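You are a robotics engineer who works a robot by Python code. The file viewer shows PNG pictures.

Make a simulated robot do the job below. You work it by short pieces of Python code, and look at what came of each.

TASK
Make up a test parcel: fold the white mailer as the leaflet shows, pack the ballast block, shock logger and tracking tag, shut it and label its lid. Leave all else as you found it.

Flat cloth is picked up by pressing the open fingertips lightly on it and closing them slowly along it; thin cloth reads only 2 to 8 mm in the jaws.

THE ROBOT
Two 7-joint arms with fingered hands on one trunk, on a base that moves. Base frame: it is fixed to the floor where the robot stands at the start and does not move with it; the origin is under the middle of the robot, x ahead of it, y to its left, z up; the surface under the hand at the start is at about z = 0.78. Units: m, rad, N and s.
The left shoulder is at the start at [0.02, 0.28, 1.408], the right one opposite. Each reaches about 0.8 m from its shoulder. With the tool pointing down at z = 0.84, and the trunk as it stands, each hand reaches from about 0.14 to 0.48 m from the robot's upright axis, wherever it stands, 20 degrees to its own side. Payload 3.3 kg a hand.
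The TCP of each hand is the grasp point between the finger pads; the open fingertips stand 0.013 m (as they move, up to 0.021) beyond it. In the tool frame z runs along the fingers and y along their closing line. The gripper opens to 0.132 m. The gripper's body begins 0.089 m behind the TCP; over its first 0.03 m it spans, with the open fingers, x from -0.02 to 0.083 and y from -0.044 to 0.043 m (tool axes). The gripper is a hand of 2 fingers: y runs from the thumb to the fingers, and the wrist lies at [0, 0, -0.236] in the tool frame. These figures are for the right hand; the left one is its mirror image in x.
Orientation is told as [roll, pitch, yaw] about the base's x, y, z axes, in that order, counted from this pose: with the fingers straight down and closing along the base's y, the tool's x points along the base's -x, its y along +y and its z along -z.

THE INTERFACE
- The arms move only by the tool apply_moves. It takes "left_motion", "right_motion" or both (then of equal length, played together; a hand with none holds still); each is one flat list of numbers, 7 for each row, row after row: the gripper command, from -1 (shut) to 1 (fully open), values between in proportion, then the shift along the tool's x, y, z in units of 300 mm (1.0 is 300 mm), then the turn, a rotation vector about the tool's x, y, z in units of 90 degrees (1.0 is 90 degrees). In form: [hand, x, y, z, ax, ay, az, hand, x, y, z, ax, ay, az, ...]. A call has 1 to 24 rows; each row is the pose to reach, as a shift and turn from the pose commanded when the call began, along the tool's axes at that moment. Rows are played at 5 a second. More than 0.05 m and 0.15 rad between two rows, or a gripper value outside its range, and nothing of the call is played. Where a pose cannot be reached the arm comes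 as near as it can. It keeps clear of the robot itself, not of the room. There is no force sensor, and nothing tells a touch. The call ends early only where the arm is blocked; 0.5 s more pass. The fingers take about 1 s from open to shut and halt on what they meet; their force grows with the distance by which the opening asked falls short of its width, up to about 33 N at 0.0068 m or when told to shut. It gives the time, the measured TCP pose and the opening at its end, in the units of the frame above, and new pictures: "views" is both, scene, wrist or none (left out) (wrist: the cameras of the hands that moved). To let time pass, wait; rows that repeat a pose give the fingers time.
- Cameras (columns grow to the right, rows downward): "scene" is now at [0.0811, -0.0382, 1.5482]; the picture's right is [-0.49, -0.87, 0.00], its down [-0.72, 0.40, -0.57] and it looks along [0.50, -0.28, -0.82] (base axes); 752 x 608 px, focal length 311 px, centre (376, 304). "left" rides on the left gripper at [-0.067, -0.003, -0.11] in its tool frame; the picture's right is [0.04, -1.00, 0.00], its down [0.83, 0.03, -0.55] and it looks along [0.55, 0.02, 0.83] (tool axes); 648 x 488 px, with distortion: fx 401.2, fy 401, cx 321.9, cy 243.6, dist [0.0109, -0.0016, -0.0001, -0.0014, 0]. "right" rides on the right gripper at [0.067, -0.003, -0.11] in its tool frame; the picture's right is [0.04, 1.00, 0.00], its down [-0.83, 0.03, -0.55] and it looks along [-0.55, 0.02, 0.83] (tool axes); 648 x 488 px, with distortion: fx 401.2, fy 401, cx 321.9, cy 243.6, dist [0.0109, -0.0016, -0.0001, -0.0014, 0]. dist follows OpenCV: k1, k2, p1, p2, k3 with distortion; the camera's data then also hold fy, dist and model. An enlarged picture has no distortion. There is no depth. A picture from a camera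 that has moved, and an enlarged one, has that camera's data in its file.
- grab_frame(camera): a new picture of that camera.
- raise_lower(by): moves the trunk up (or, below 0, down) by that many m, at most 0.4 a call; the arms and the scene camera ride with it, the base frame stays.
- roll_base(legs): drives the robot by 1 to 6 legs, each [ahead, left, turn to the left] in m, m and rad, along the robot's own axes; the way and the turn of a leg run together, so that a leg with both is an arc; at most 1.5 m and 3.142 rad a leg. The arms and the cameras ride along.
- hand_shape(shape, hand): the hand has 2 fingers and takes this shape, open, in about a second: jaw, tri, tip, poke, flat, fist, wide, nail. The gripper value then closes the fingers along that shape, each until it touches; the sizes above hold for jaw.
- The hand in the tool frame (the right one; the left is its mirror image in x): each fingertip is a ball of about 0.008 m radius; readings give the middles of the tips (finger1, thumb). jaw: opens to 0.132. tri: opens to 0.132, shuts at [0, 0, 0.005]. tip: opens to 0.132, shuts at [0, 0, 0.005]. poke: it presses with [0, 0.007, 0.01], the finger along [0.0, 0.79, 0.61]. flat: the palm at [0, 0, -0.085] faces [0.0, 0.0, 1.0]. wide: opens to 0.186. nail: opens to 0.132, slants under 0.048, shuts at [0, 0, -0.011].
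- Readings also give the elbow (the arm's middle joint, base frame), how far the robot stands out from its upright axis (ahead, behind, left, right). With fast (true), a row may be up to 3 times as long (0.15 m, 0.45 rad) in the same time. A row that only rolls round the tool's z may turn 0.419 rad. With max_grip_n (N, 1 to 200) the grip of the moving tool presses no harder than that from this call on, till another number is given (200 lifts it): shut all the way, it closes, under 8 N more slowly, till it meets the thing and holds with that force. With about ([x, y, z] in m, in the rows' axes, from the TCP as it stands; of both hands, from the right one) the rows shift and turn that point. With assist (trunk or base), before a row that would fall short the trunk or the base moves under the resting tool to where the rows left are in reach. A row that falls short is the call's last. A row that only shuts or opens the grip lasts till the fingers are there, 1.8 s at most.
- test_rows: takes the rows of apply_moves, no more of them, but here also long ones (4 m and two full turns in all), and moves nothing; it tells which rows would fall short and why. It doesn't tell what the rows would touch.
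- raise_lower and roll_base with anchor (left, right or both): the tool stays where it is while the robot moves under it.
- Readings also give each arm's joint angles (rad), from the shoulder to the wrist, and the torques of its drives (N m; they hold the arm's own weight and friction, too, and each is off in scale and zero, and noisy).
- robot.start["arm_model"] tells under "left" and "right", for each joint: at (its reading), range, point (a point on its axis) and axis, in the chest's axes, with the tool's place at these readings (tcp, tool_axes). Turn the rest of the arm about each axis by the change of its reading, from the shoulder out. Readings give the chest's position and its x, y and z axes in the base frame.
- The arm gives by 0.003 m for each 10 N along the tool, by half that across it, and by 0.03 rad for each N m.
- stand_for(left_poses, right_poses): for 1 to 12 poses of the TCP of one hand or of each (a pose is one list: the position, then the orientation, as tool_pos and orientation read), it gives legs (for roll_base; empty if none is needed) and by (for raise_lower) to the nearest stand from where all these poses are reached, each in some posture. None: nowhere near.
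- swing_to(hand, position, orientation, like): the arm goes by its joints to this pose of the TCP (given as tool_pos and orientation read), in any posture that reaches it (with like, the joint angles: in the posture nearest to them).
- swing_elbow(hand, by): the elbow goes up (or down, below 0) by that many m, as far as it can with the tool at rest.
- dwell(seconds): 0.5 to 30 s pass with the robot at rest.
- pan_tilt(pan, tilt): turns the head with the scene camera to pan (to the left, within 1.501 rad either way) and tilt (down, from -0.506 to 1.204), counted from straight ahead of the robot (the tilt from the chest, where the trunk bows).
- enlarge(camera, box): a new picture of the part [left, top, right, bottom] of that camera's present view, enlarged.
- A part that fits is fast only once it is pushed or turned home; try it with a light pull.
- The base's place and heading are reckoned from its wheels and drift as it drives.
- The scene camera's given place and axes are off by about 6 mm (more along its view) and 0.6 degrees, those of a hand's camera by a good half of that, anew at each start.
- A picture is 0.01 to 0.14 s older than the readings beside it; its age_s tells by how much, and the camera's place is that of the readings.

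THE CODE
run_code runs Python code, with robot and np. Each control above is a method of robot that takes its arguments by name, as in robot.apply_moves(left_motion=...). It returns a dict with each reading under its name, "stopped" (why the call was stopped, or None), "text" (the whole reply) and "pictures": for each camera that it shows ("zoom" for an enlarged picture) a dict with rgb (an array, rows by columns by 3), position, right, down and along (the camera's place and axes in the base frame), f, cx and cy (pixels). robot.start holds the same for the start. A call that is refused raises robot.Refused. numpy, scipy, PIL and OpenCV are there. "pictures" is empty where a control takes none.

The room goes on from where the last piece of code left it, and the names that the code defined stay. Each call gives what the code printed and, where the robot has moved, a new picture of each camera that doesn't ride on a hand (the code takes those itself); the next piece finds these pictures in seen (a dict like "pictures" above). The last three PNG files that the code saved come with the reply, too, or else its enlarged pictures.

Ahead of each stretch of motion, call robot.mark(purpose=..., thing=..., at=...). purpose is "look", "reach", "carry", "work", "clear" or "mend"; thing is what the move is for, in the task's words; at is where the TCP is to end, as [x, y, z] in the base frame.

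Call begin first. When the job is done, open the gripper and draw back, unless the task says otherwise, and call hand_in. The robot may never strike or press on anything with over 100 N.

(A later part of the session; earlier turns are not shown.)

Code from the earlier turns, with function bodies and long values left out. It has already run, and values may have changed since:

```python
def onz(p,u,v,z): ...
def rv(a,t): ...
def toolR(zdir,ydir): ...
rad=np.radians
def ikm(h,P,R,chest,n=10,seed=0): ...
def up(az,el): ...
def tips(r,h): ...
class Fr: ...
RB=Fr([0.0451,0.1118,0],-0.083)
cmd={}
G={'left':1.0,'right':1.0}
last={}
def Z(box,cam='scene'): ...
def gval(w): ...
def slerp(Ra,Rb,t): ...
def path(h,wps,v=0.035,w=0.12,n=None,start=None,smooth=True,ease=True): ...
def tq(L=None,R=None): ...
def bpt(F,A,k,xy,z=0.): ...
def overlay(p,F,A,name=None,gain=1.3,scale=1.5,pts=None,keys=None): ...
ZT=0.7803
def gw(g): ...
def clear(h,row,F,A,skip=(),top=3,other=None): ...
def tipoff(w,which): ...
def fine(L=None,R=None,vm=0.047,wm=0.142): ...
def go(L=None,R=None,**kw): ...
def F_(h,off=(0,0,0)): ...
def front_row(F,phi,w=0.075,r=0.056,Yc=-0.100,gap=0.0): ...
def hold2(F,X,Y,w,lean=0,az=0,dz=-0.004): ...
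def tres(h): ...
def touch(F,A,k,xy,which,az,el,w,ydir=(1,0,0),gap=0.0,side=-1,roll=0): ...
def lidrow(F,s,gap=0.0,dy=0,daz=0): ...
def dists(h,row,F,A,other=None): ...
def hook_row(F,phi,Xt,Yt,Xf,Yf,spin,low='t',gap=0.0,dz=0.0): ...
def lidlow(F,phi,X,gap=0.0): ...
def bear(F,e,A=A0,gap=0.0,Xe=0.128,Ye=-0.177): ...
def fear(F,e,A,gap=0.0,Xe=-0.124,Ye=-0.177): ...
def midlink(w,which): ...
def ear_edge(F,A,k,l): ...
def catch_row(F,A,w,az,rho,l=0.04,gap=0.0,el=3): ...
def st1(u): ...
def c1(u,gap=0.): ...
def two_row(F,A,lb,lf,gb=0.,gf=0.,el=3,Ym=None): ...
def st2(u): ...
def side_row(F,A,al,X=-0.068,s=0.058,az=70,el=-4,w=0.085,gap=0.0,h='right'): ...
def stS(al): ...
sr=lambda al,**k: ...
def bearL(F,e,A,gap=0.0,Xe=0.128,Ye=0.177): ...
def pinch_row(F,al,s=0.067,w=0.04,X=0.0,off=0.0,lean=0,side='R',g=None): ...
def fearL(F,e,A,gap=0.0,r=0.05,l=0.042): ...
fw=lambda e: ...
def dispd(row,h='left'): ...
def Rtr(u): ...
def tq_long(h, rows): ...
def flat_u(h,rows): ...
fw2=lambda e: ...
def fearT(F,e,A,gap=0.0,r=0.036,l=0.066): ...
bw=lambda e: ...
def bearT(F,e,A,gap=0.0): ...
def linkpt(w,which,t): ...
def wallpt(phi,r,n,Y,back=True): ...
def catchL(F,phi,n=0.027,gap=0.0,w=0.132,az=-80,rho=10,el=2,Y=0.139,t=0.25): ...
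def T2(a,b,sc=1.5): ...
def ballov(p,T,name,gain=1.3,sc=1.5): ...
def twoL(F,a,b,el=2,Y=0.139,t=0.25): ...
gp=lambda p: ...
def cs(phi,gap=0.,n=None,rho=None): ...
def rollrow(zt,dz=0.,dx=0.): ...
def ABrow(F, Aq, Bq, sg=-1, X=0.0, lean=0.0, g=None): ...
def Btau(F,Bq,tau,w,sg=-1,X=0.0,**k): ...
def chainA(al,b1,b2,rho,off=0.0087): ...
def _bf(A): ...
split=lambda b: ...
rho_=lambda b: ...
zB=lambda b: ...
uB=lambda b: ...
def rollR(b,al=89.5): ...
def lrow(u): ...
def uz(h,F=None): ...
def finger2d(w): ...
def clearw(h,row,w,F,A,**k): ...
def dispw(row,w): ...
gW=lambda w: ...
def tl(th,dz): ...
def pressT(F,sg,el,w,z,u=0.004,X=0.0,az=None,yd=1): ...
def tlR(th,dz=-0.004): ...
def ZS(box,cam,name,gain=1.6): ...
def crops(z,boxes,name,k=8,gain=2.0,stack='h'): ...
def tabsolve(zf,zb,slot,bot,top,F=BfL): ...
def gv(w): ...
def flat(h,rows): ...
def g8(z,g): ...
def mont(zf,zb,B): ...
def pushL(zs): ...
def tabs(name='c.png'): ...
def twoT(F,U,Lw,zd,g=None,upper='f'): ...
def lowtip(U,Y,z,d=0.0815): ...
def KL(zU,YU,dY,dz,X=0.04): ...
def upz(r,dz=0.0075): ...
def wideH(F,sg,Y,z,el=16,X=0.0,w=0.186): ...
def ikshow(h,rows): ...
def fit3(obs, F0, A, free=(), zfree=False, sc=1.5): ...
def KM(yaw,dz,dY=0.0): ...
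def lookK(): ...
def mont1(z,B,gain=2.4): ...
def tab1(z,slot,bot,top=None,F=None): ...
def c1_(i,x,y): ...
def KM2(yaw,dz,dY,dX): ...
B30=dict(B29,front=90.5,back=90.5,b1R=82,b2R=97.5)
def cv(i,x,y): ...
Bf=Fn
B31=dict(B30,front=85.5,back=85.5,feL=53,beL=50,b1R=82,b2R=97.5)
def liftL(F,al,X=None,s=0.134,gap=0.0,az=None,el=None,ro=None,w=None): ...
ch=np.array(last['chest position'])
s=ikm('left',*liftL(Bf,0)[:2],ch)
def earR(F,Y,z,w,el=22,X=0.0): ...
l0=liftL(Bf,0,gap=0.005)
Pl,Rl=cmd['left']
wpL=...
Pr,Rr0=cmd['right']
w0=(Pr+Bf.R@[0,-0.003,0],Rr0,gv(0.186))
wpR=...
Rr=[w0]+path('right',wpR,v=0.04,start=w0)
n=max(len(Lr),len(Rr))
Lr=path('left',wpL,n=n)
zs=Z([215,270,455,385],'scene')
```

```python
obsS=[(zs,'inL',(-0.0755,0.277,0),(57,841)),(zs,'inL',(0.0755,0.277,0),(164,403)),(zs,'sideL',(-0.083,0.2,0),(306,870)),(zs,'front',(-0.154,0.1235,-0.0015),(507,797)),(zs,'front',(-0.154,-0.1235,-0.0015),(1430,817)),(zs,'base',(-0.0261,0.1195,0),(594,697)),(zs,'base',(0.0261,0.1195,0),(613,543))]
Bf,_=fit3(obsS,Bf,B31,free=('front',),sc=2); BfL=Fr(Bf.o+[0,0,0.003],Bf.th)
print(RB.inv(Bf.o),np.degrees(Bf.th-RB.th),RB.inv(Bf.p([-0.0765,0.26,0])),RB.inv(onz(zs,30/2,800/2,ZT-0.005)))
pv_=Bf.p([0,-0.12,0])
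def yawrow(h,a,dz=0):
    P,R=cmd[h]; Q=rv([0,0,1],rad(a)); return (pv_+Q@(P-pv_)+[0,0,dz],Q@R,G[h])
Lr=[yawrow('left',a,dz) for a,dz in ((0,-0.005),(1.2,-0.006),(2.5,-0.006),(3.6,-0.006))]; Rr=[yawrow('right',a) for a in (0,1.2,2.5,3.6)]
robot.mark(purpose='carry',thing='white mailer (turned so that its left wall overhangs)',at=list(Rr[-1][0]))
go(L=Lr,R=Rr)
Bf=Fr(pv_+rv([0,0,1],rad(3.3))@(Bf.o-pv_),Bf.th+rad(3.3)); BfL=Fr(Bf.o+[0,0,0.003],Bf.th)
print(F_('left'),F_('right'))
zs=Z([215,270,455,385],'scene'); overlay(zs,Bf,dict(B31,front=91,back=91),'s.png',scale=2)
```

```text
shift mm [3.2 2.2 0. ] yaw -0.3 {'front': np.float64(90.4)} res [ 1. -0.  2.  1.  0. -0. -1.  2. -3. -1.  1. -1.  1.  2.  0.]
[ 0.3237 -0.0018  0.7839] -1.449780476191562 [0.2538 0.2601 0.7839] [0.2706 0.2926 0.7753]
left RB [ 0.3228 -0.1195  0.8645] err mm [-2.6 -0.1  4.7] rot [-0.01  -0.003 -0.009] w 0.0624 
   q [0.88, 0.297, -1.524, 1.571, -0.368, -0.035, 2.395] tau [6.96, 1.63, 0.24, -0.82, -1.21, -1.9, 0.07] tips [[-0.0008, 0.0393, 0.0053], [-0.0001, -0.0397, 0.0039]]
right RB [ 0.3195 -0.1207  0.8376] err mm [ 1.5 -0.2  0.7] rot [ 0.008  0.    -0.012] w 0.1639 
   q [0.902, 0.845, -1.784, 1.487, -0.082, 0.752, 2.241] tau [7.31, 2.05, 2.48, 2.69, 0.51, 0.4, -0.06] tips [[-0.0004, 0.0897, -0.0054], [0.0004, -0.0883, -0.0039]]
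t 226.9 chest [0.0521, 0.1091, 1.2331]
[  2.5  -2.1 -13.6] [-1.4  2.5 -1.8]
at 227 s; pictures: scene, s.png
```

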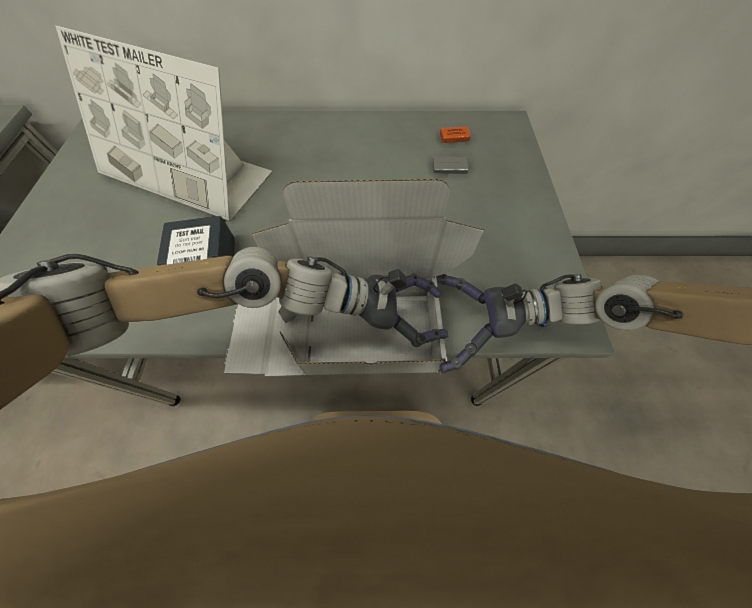

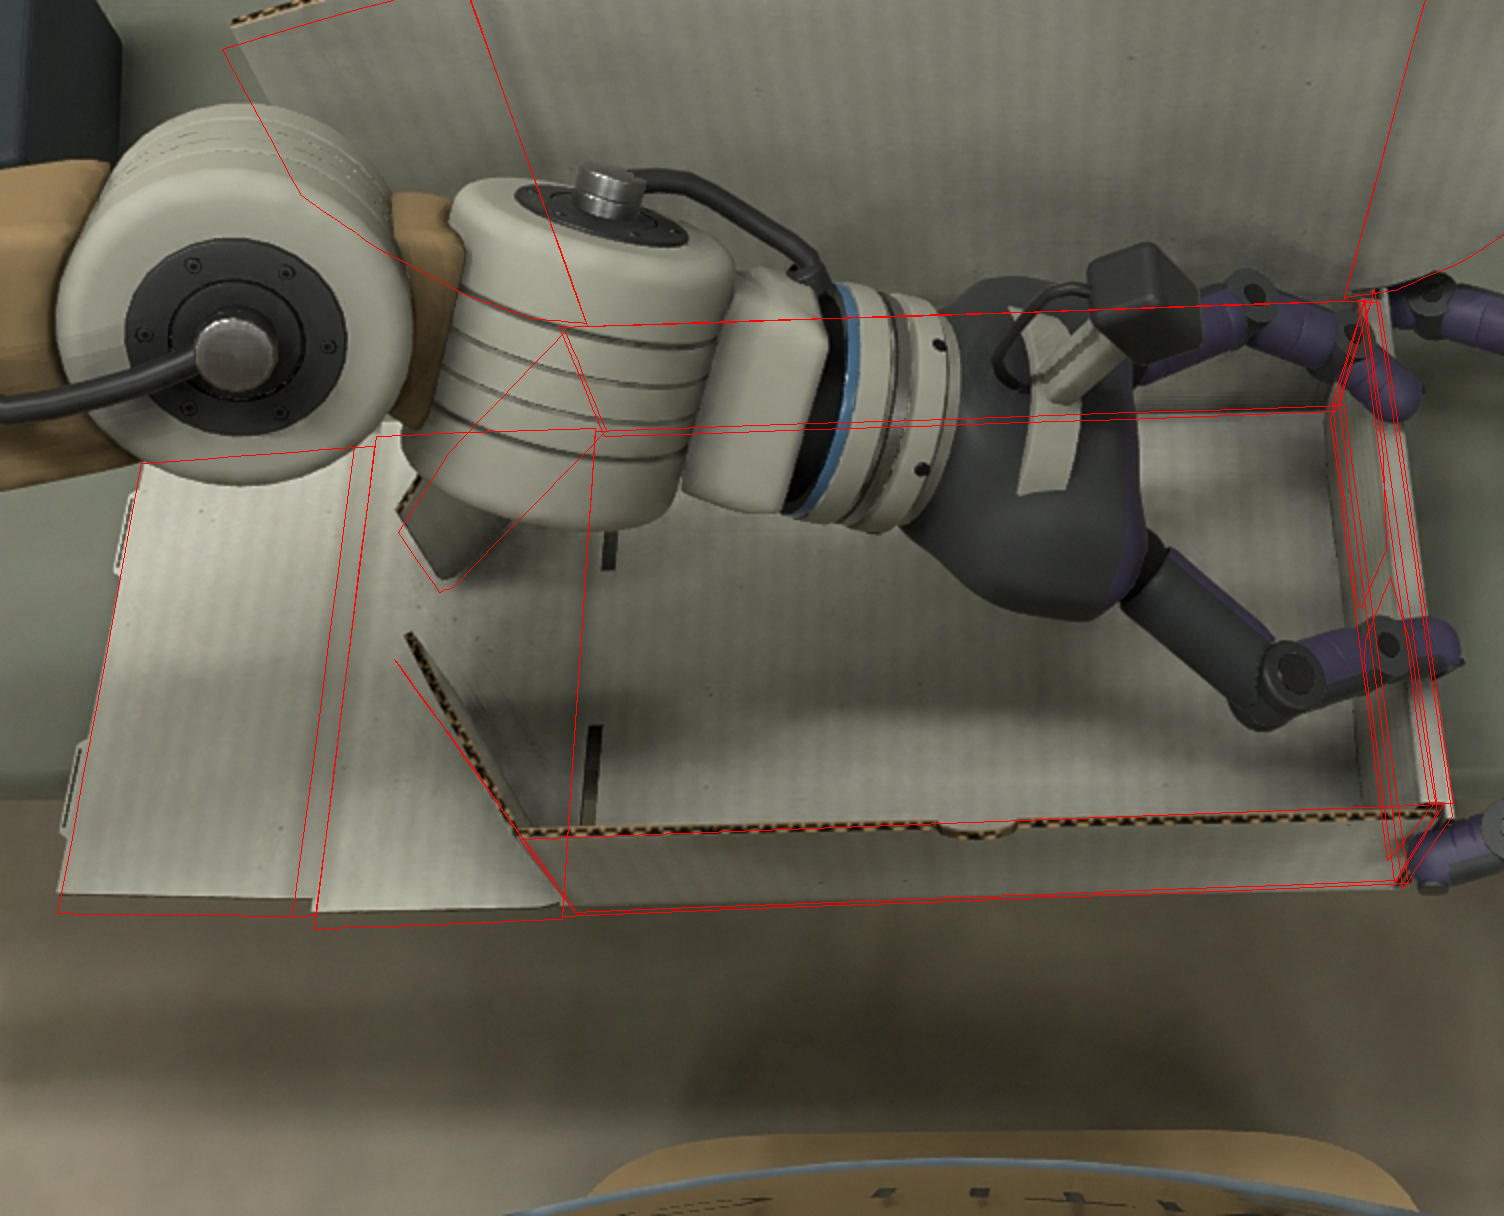

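```python
obsS=[(zs,'inL',(-0.0755,0.277,0),(57,892)),(zs,'sideL',(-0.083,0.2,0),(312,912)),(zs,'front',(-0.154,0.1235,-0.0015),(517,831)),(zs,'front',(-0.154,-0.1235,-0.0015),(1440,814)),(zs,'base',(-0.0261,0.1195,0),(596,726)),(zs,'base',(0.0261,0.1195,0),(608,570))]
Bf,_=fit3(obsS,Bf,B31,free=('front',),sc=2); BfL=Fr(Bf.o+[0,0,0.003],Bf.th)
print(RB.inv(Bf.o),np.degrees(Bf.th-RB.th),RB.inv(Bf.p([-0.0765,0.26,0])))
B31['feL']=55
l0=liftL(Bf,0,gap=0.005); Pl,Rl=cmd['left']; Pr,Rr0=cmd['right']
la=(Pl+[0,0,0.003],Rl,G['left'])
wpL=[(Pl+Bf.R@[0,0.004,0.028],Rl,gval(0.062)),(Bf.p([-0.02,0.05,0.118]),slerp(Rl,l0[1],0.2),gval(0.065)),(Bf.p([-0.115,0.19,0.10]),slerp(Rl,l0[1],0.65),gval(0.07)),(l0[0]+Bf.R@[-0.03,0,0.04],l0[1],l0[2]),(l0[0]+Bf.R@[-0.026,0,-0.001],l0[1],l0[2])]
w0=(Pr+Bf.R@[0,-0.003,0],Rr0,gv(0.186))
wpR=[(Pr+Bf.R@[0,-0.03,0.003],Rr0,gv(0.186)),(Pr+Bf.R@[0,-0.052,0.012],Rr0,gv(0.13)),earR(Bf,-0.165,0.095,0.075,el=20,X=-0.004),earR(Bf,-0.11,0.112,0.06,X=-0.005),earR(Bf,0.14,0.106,0.06,X=-0.002),earR(Bf,0.178,0.085,0.06)]
Rr=[w0]+path('right',wpR,v=0.04,start=w0); Lr=[la]+path('left',wpL,n=len(Rr)-1,start=la)
print(min(int(clear('left',l,Bf,B31,top=1).split()[-1]) for l in Lr[2:]),min(int(clear('right',r_1,Bf,B31,top=1,other=l).split()[-1]) for l,r_1 in zip(Lr,Rr)))
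robot.mark(purpose='reach',thing='left ears and left side wall of the mailer',at=list(Rr[-1][0]))
go(L=Lr,R=Rr)
p=Z([0,0,648,488],'left'); overlay(p,BfL,B31,'l.png')
p2=Z([0,0,648,488],'right'); overlay(p2,Bf,B31,'r.png')
zs=Z([190,270,460,400],'scene'); overlay(zs,Bf,B31,'s.png',scale=2)
```

```text
shift mm [ 1.6 -0.1  0. ] yaw -1.04 {'front': np.float64(90.8)} res [ 1. -0. -0. -0. -1.  1. -1. -1.  1. -1.  1.  2.  0.]
[ 0.3184 -0.0018  0.7839] 0.8082459260894104 [0.2383 0.2571 0.7839]
13 6
left RB [0.1764 0.2454 0.7669] err mm [-0.3  1.5 -2.5] rot [0.001 0.001 0.003] w 0.0686 
   q [-0.147, 0.614, -1.011, 0.756, 0.616, 1.569, 2.414] tau [-0.07, 5.54, 0.31, 0.89, 0.62, 0.6, 0.07] tips [[-0.0005, 0.0416, 0.0053], [-0.0008, -0.0428, 0.0054]]
right RB [0.3181 0.172  0.8716] err mm [2.1 0.4 0.8] rot [ 0.005 -0.001 -0.005] w 0.0596 
   q [0.962, 0.138, -1.707, 1.408, -0.169, 0.08, 2.475] tau [8.54, -2.25, 3.33, 4.59, 0.88, 0.28, -0.01] tips [[0.0001, 0.038, 0.0049], [0.0001, -0.0379, 0.0046]]
t 231.3 chest [0.0523, 0.1116, 1.2344]
at 231 s; pictures: scene, l.png, r.png, s.png
```

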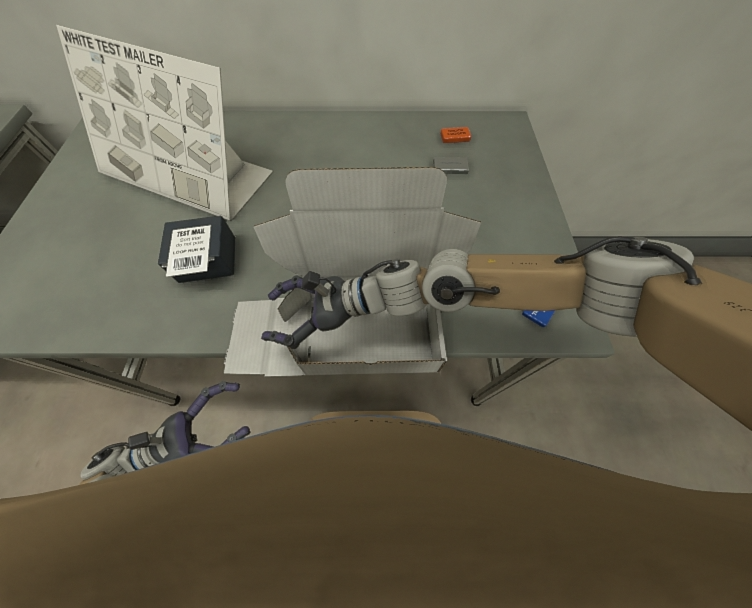

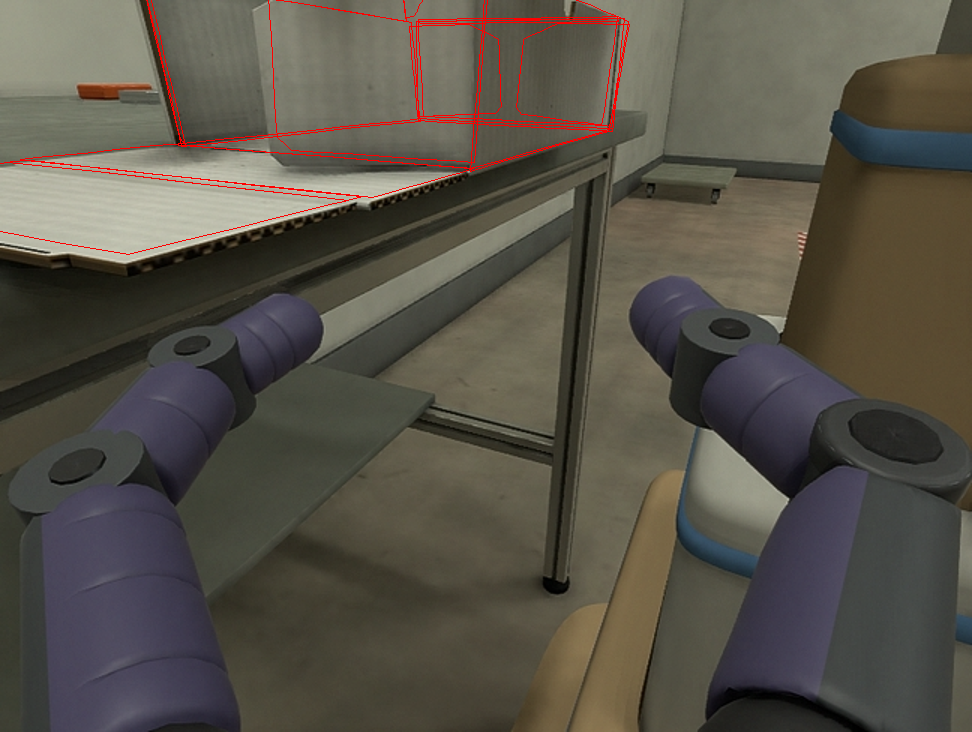

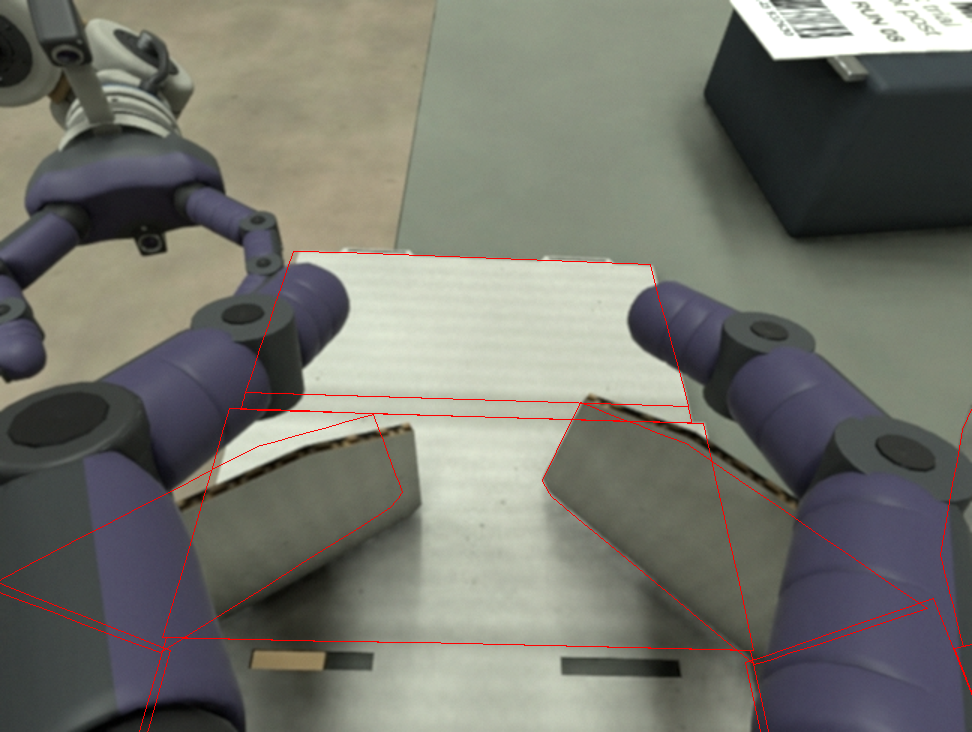

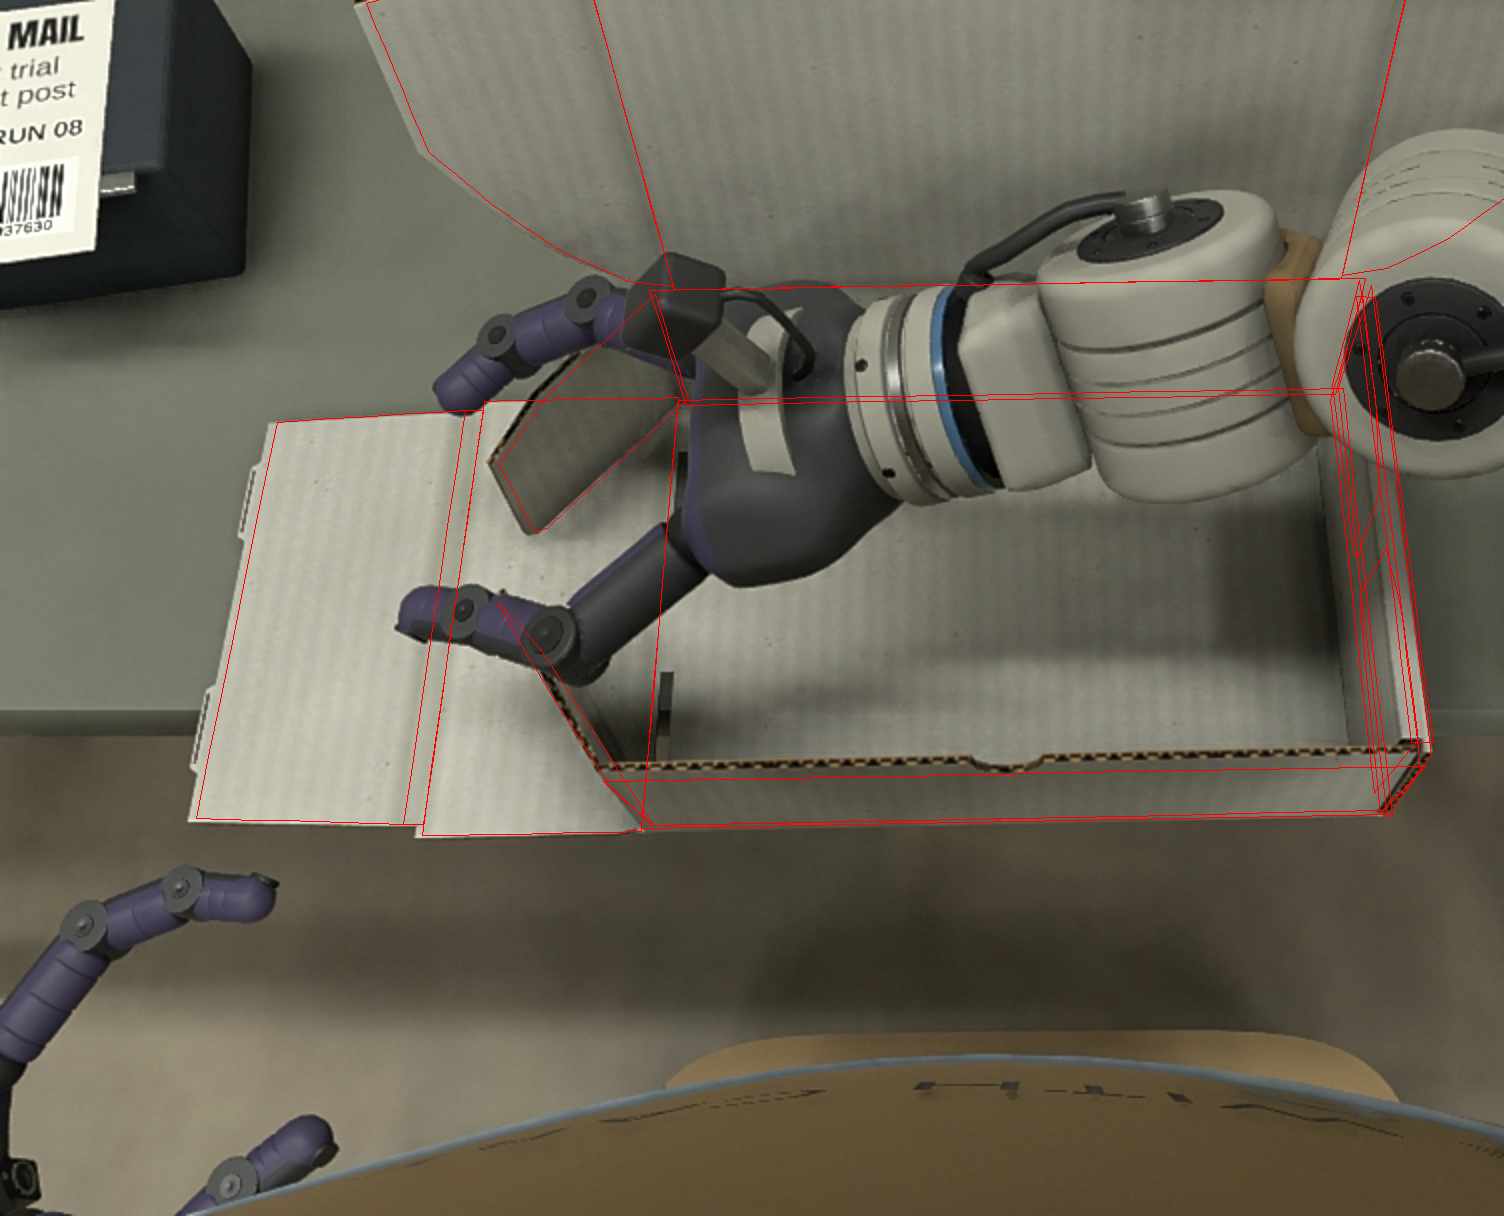

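```python
B31.update(front=89.5,back=86.5,feL=58,beL=48)
Rr=[earR(Bf,Y,z,w,X=X) for Y,z,w,X in ((0.181,0.074,0.06,0.001),(0.181,0.066,0.06,0.001),(0.178,0.0625,0.059,0.001),(0.170,0.062,0.054,0.0005),(0.161,0.062,0.049,0),(0.152,0.062,0.046,0),(0.145,0.062,0.046,0))]
robot.mark(purpose='work',thing='left ears of the mailer',at=list(Rr[-1][0]))
go(R=Rr,max_grip_n=4)
print(F_('right'),Bf.inv(tips(last,'right')))
B32=dict(B31,feL=97,beL=93,front=90,back=88)
p2=Z([0,0,648,488],'right'); overlay(p2,Bf,B32,'r.png')
zs=Z([190,270,460,400],'scene'); overlay(zs,Bf,B32,'s.png',scale=2)
p=Z([0,0,648,488],'left'); overlay(p,BfL,B32,'l.png')
```

```text
right RB [0.3172 0.1394 0.8512] err mm [0.8 0.9 3.4] rot [ 0.007 -0.01  -0.   ] w 0.0408 
   q [0.941, 0.218, -1.745, 1.424, -0.124, 0.138, 2.433] tau [6.63, 0.23, 1.1, 0.77, -0.51, -0.35, 0.15] tips [[-0.0005, 0.0256, 0.0047], [-0.0001, -0.029, 0.0041]]
t 233.2 chest [0.0515, 0.112, 1.2333]
[-1.1 -2.  -5.9] [[ 0.0264  0.1454  0.0654]
 [-0.0282  0.145   0.0654]]
at 233 s; pictures: scene, r.png, s.png, l.png
```

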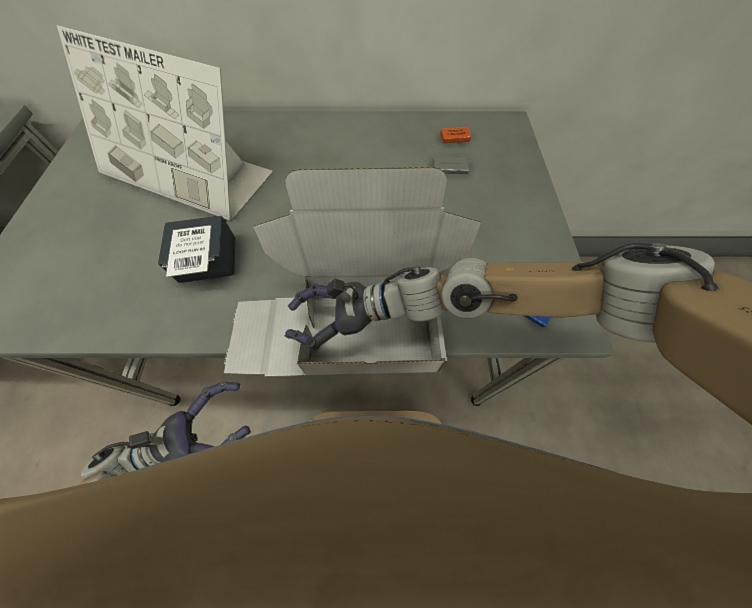

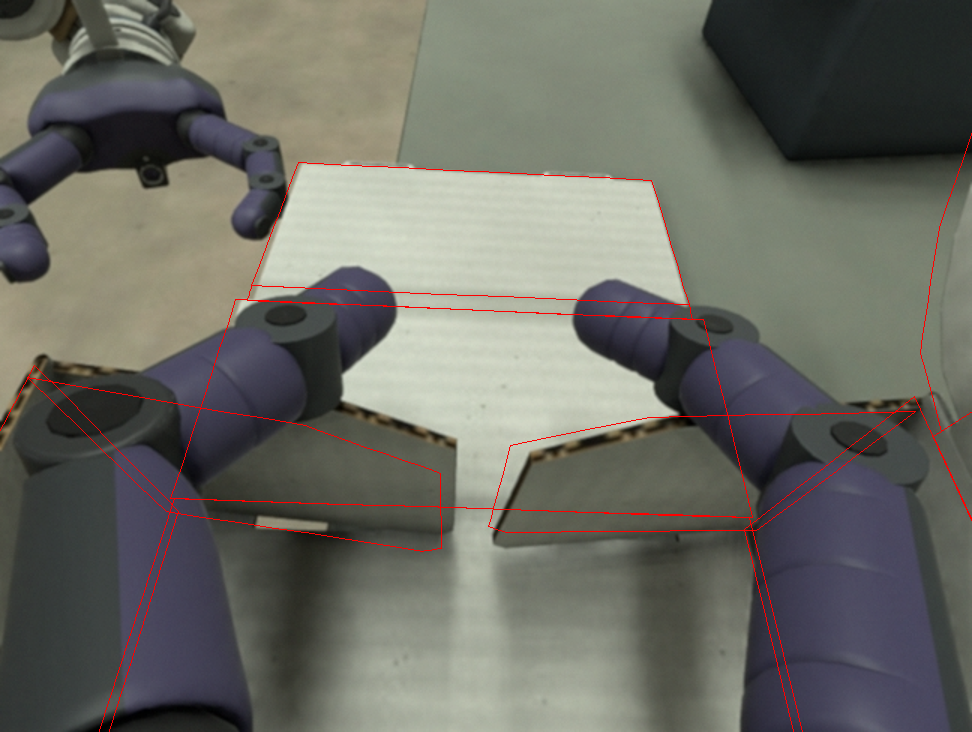

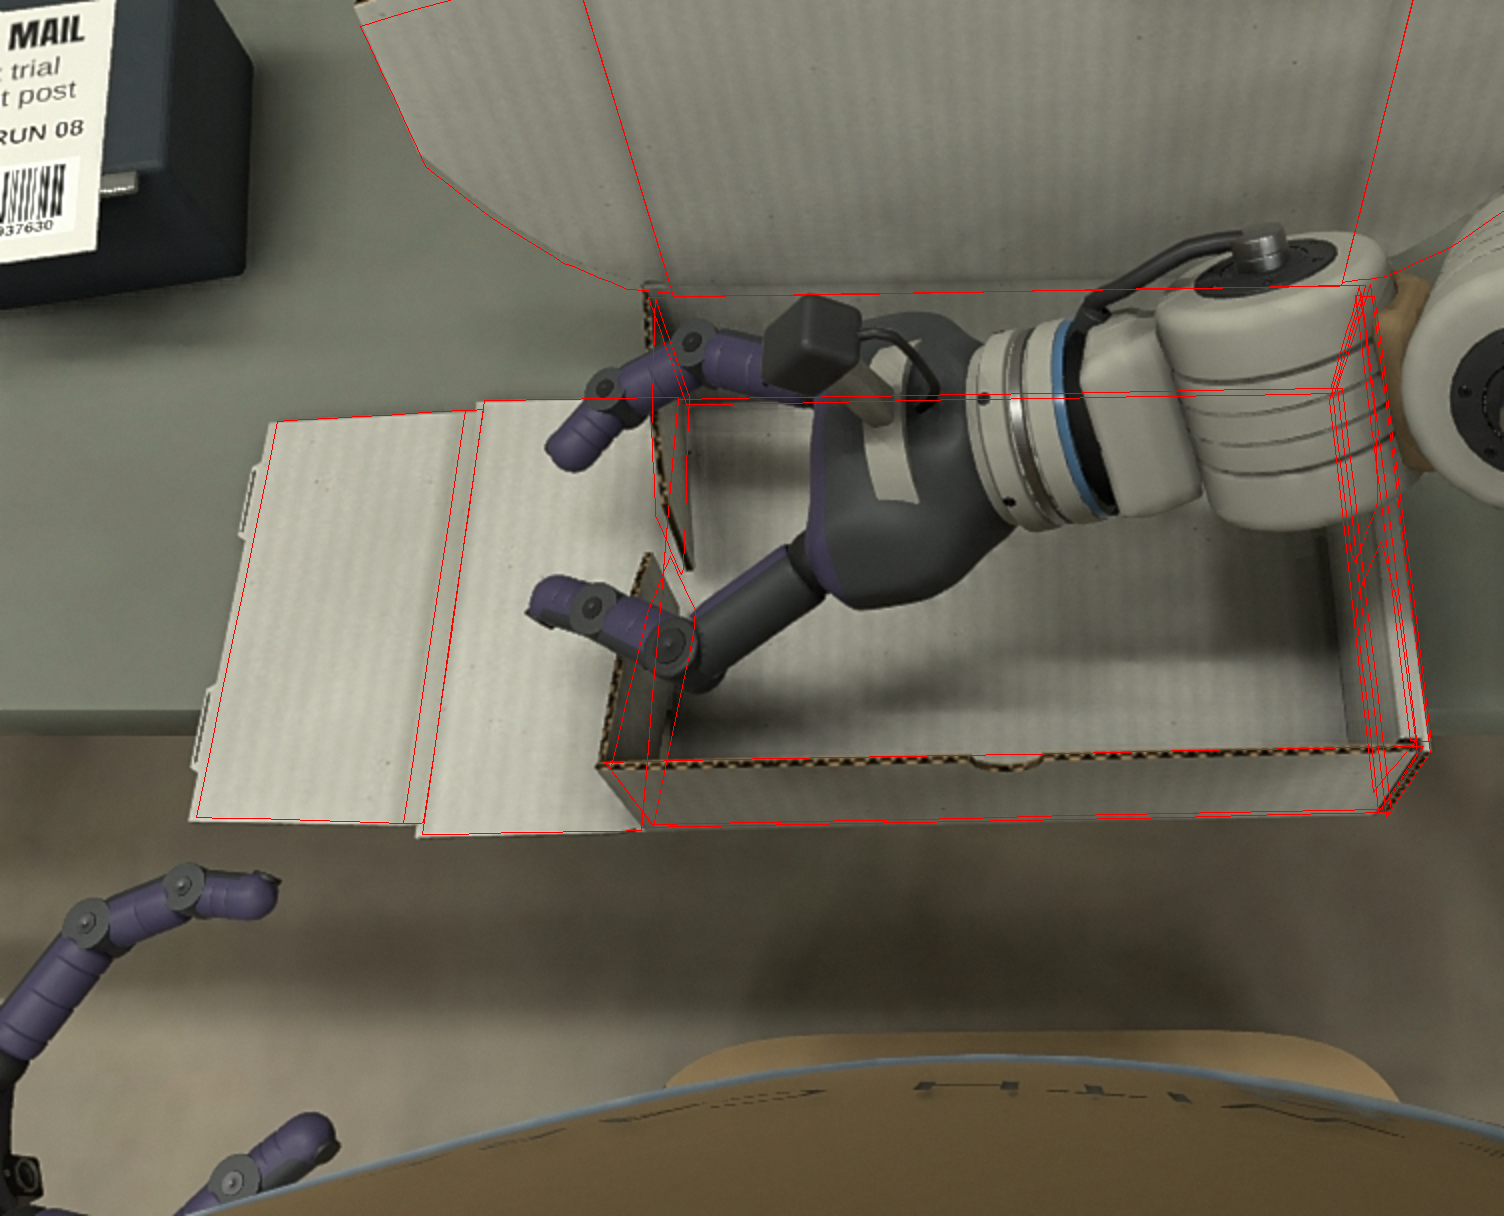

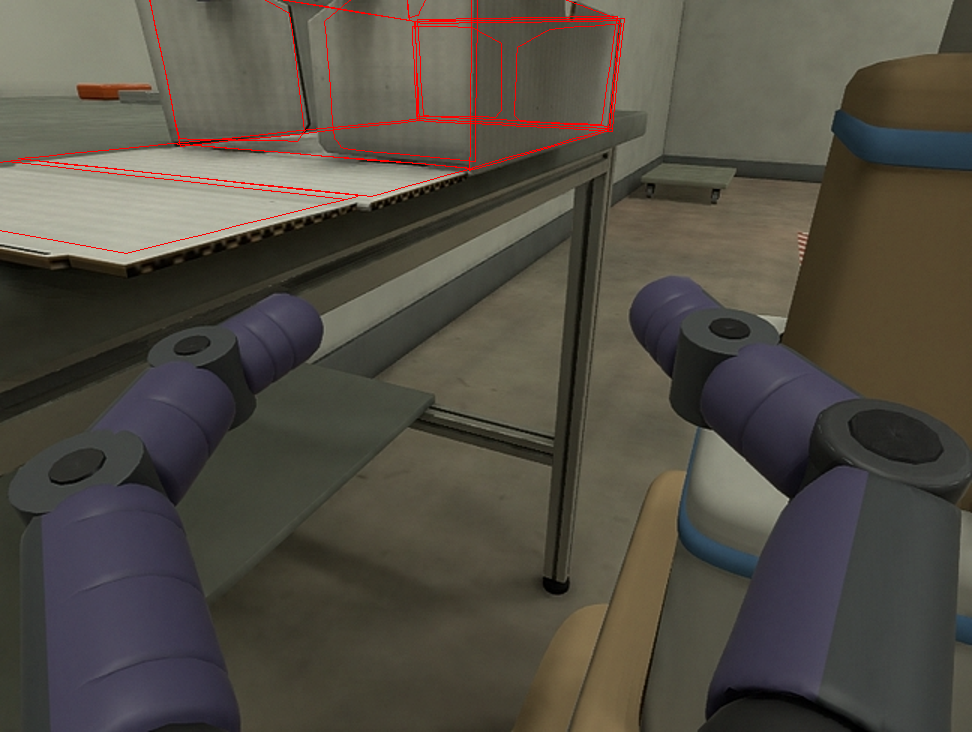

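```python
XL=lambda al:float(np.interp(al,[0,8,30,60,90],[-0.066,-0.066,-0.05,-0.022,-0.002]))
lf=lambda al,**k: liftL(Bf,al,X=XL(al),**k)
Lr=[liftL(Bf,0,X=-0.082,gap=0.006),lf(0,gap=0.004)]+[lf(a) for a in (3,10,19,28,37,46,54,60,63)]
Rr=[earR(Bf,0.1445,0.0605,0.042),earR(Bf,0.144,0.059,0.042)]
for l in Lr[:4]: print(clear('left',l,Bf,B32,skip=('ftip','fdist','fhub2'),top=3))
robot.mark(purpose='work',thing='left side wall of the mailer',at=list(Lr[-1][0]))
go(L=Lr,R=Rr)
print(F_('left'),F_('right'),Bf.inv(tips(last,'right')),Bf.inv(tips(last,'left')))
B32.update(feL=92,beL=97,back=87,sideL=63)
p2=Z([0,0,648,488],'right'); overlay(p2,Bf,B32,'r.png')
zs=Z([190,270,460,400],'scene'); overlay(zs,Bf,B32,'s.png',scale=2)
p=Z([0,0,648,488],'left'); overlay(p,BfL,B32,'l.png')
```

```text
fmid-inL 17, fhub1-inL 32, fmid-table 37
fmid-inL 13, fmid-table 21, fhub1-table 23
fmid-inL 6, fmid-table 21, fhub1-table 22
fmid-inL 8, fhub1-table 22, fmid-table 22
left RB [0.2725 0.196  0.8623] err mm [-1.6  1.9 -0.6] rot [-0.001 -0.     0.002] w 0.0656 
   q [0.66, 0.951, -1.979, 1.365, 0.815, 1.026, 1.59] tau [6.53, 5.24, 2.2, 2.43, 1.02, 0.51, 0.08] tips [[-0.0002, 0.0414, 0.0058], [-0.0002, -0.0409, 0.0049]]
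right RB [0.3172 0.14   0.851 ] err mm [0.7 2.4 6.2] rot [ 0.01  -0.01  -0.002] w 0.0408 
   q [0.941, 0.223, -1.745, 1.429, -0.126, 0.136, 2.431] tau [6.06, 0.69, 0.27, -0.93, -1.03, -0.77, 0.14] tips [[-0.0003, 0.0293, 0.005], [-0.0005, -0.0301, 0.0049]]
t 236.9 chest [0.0529, 0.1112, 1.2335]
[-0.4 -0.7  1.5] [-0.6 -2.  -8.6] [[ 0.0301  0.1463  0.0653]
 [-0.0293  0.1463  0.0645]] [[-0.0213  0.1966  0.114 ]
 [-0.0636  0.1896  0.0437]]
at 237 s; pictures: scene, r.png, s.png, l.png
```

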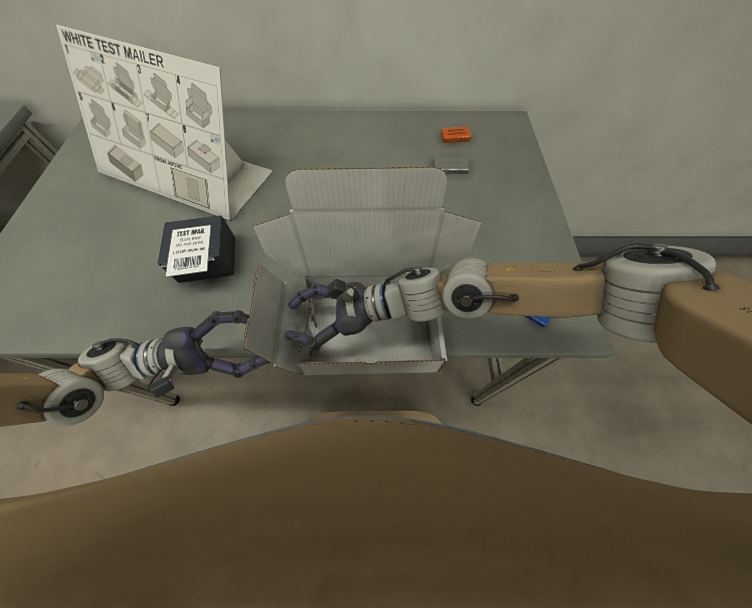

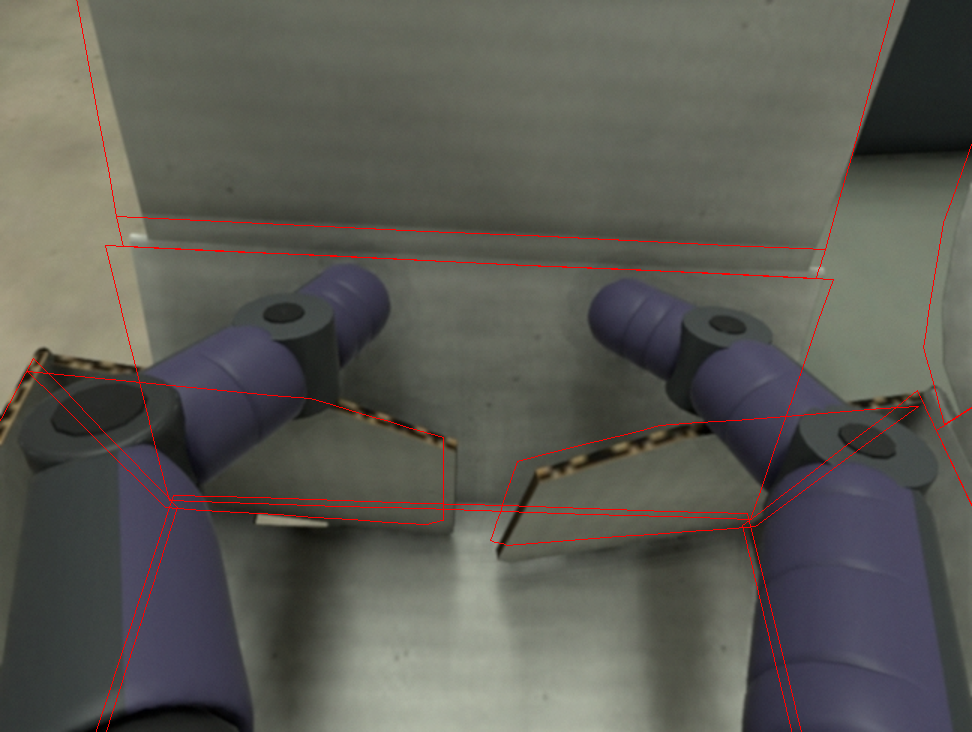

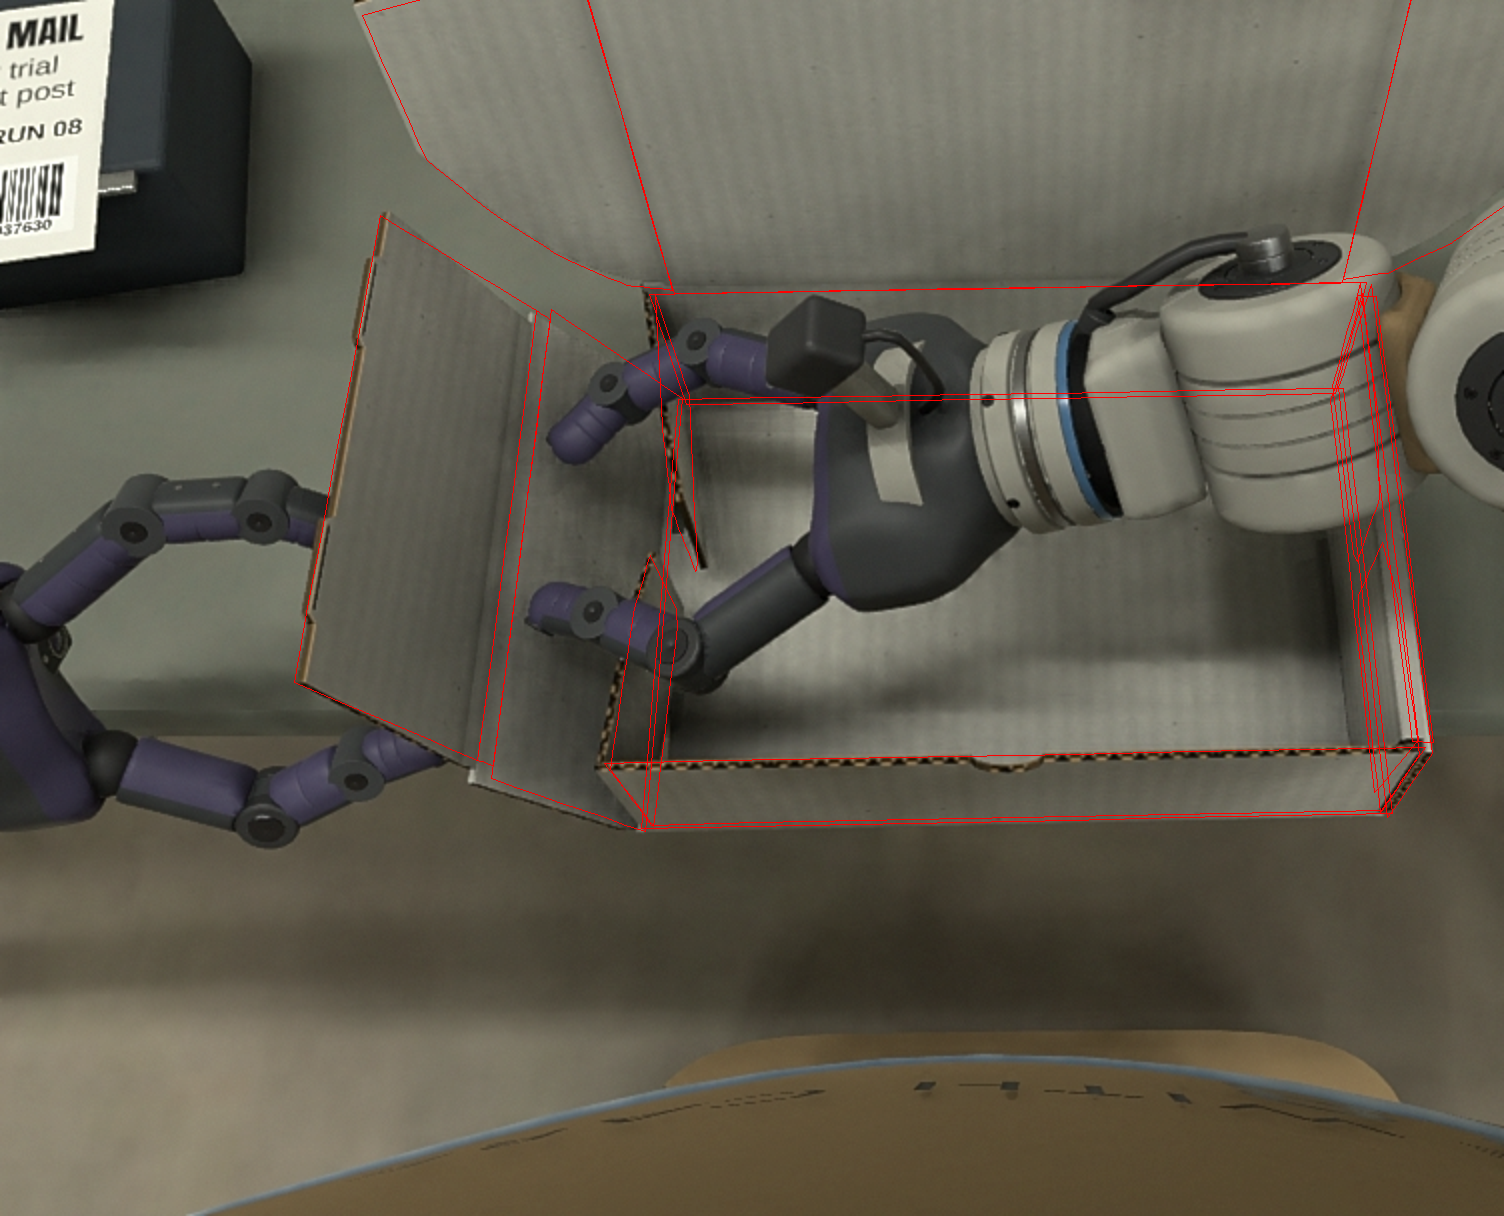

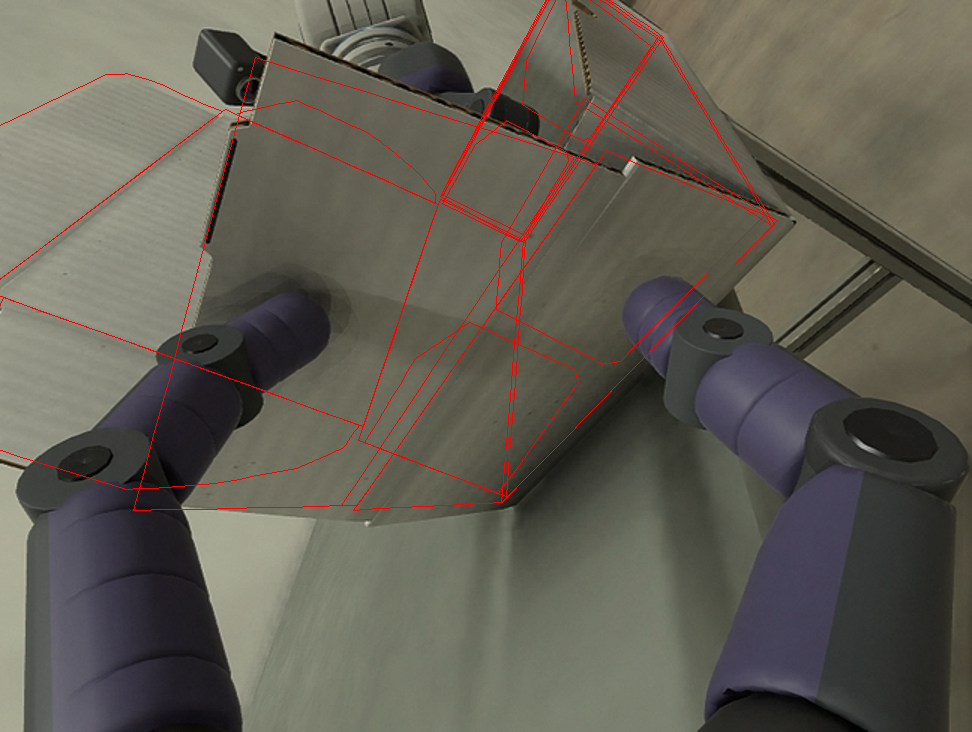

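```python
pinR=earR(Bf,0.012,0.0015,0.06,el=49,X=0.003)
wpR=[earR(Bf,0.143,0.082,0.045),earR(Bf,0.10,0.088,0.052,el=28,X=0.001),earR(Bf,0.03,0.05,0.06,el=45,X=0.003),earR(Bf,0.012,0.016,0.06,el=49,X=0.003)]
Rr=[cmd['right']+(G['right'],)]*2+path('right',wpR,v=0.03)+[earR(Bf,0.012,0.007,0.06,el=49,X=0.003),pinR]
Lr=[lf(56),lf(50),lf(48)]
B33=dict(B32,sideL=45,feL=81,beL=81)
for r_1 in Rr[2:]: print(Bf.inv(r_1[0]).round(3),clear('right',r_1,Bf,B33,top=3))
robot.mark(purpose='reach',thing='floor of the mailer (to pin it)',at=list(pinR[0]))
go(L=Lr,R=Rr)
print(F_('left'),F_('right'),Bf.inv(tips(last,'right')),Bf.inv(tips(last,'left')))
p2=Z([0,0,648,488],'right'); overlay(p2,Bf,B33,'r.png')
zs=Z([190,270,460,400],'scene'); overlay(zs,Bf,B33,'s.png',scale=2)
```

```text
[0.    0.137 0.074] fdist-beL -3, tdist-feL -0, fhub2-beL 1
[0.    0.119 0.085] ftip-beL 7, ttip-feL 9, fdist-beL 15
[0.001 0.096 0.085] fhub1-lid 20, ftip-beL 25, ttip-feL 25
[0.002 0.072 0.078] fhub1-lid 18, fmid-lid 24, fprox-lid 26
[0.002 0.049 0.066] fhub1-lid 16, fmid-lid 22, fhub1-back 23
[0.003 0.03  0.05 ] fhub1-lid 14, fhub1-back 16, thub1-front 18
[0.003 0.014 0.03 ] fhub1-back 13, fhub1-lid 14, thub1-front 15
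[0.003 0.009 0.02 ] ftip-base 8, ttip-base 8, ftip-table 12
[0.003 0.009 0.011] ftip-base -1, ttip-base -1, ftip-table 3
[0.003 0.009 0.005] ftip-base -7, ttip-base -7, ftip-table -3
left RB [0.2501 0.2168 0.8484] err mm [-0.7 -0.4 -0.3] rot [ 0.002 -0.003  0.001] w 0.0658 
   q [0.456, 0.969, -1.843, 1.304, 0.901, 1.07, 1.897] tau [4.21, 5.91, 1.95, 1.47, 1.01, 0.52, 0.09] tips [[-0.0002, 0.0414, 0.0058], [-0.0002, -0.0409, 0.0049]]
right RB [0.3229 0.0053 0.7964] err mm [ 1.5 -1.7  7.2] rot [ 0.012 -0.001  0.001] w 0.0601 
   q [1.147, 0.412, -1.843, 1.658, -0.473, -0.098, 2.576] tau [5.41, 0.52, -0.4, -0.67, -1.32, -0.63, -0.08] tips [[0.0003, 0.0382, 0.0054], [0.0002, -0.0387, 0.0048]]
t 240.1 chest [0.0523, 0.1108, 1.2342]
[-0.6  0.2  1.2] [ -0.3   2.9 -15.3] [[ 0.0427  0.0109  0.0087]
 [-0.0342  0.0103  0.009 ]] [[-0.0339  0.2216  0.0921]
 [-0.0942  0.2071  0.038 ]]
at 240 s; pictures: scene, r.png, s.png
```

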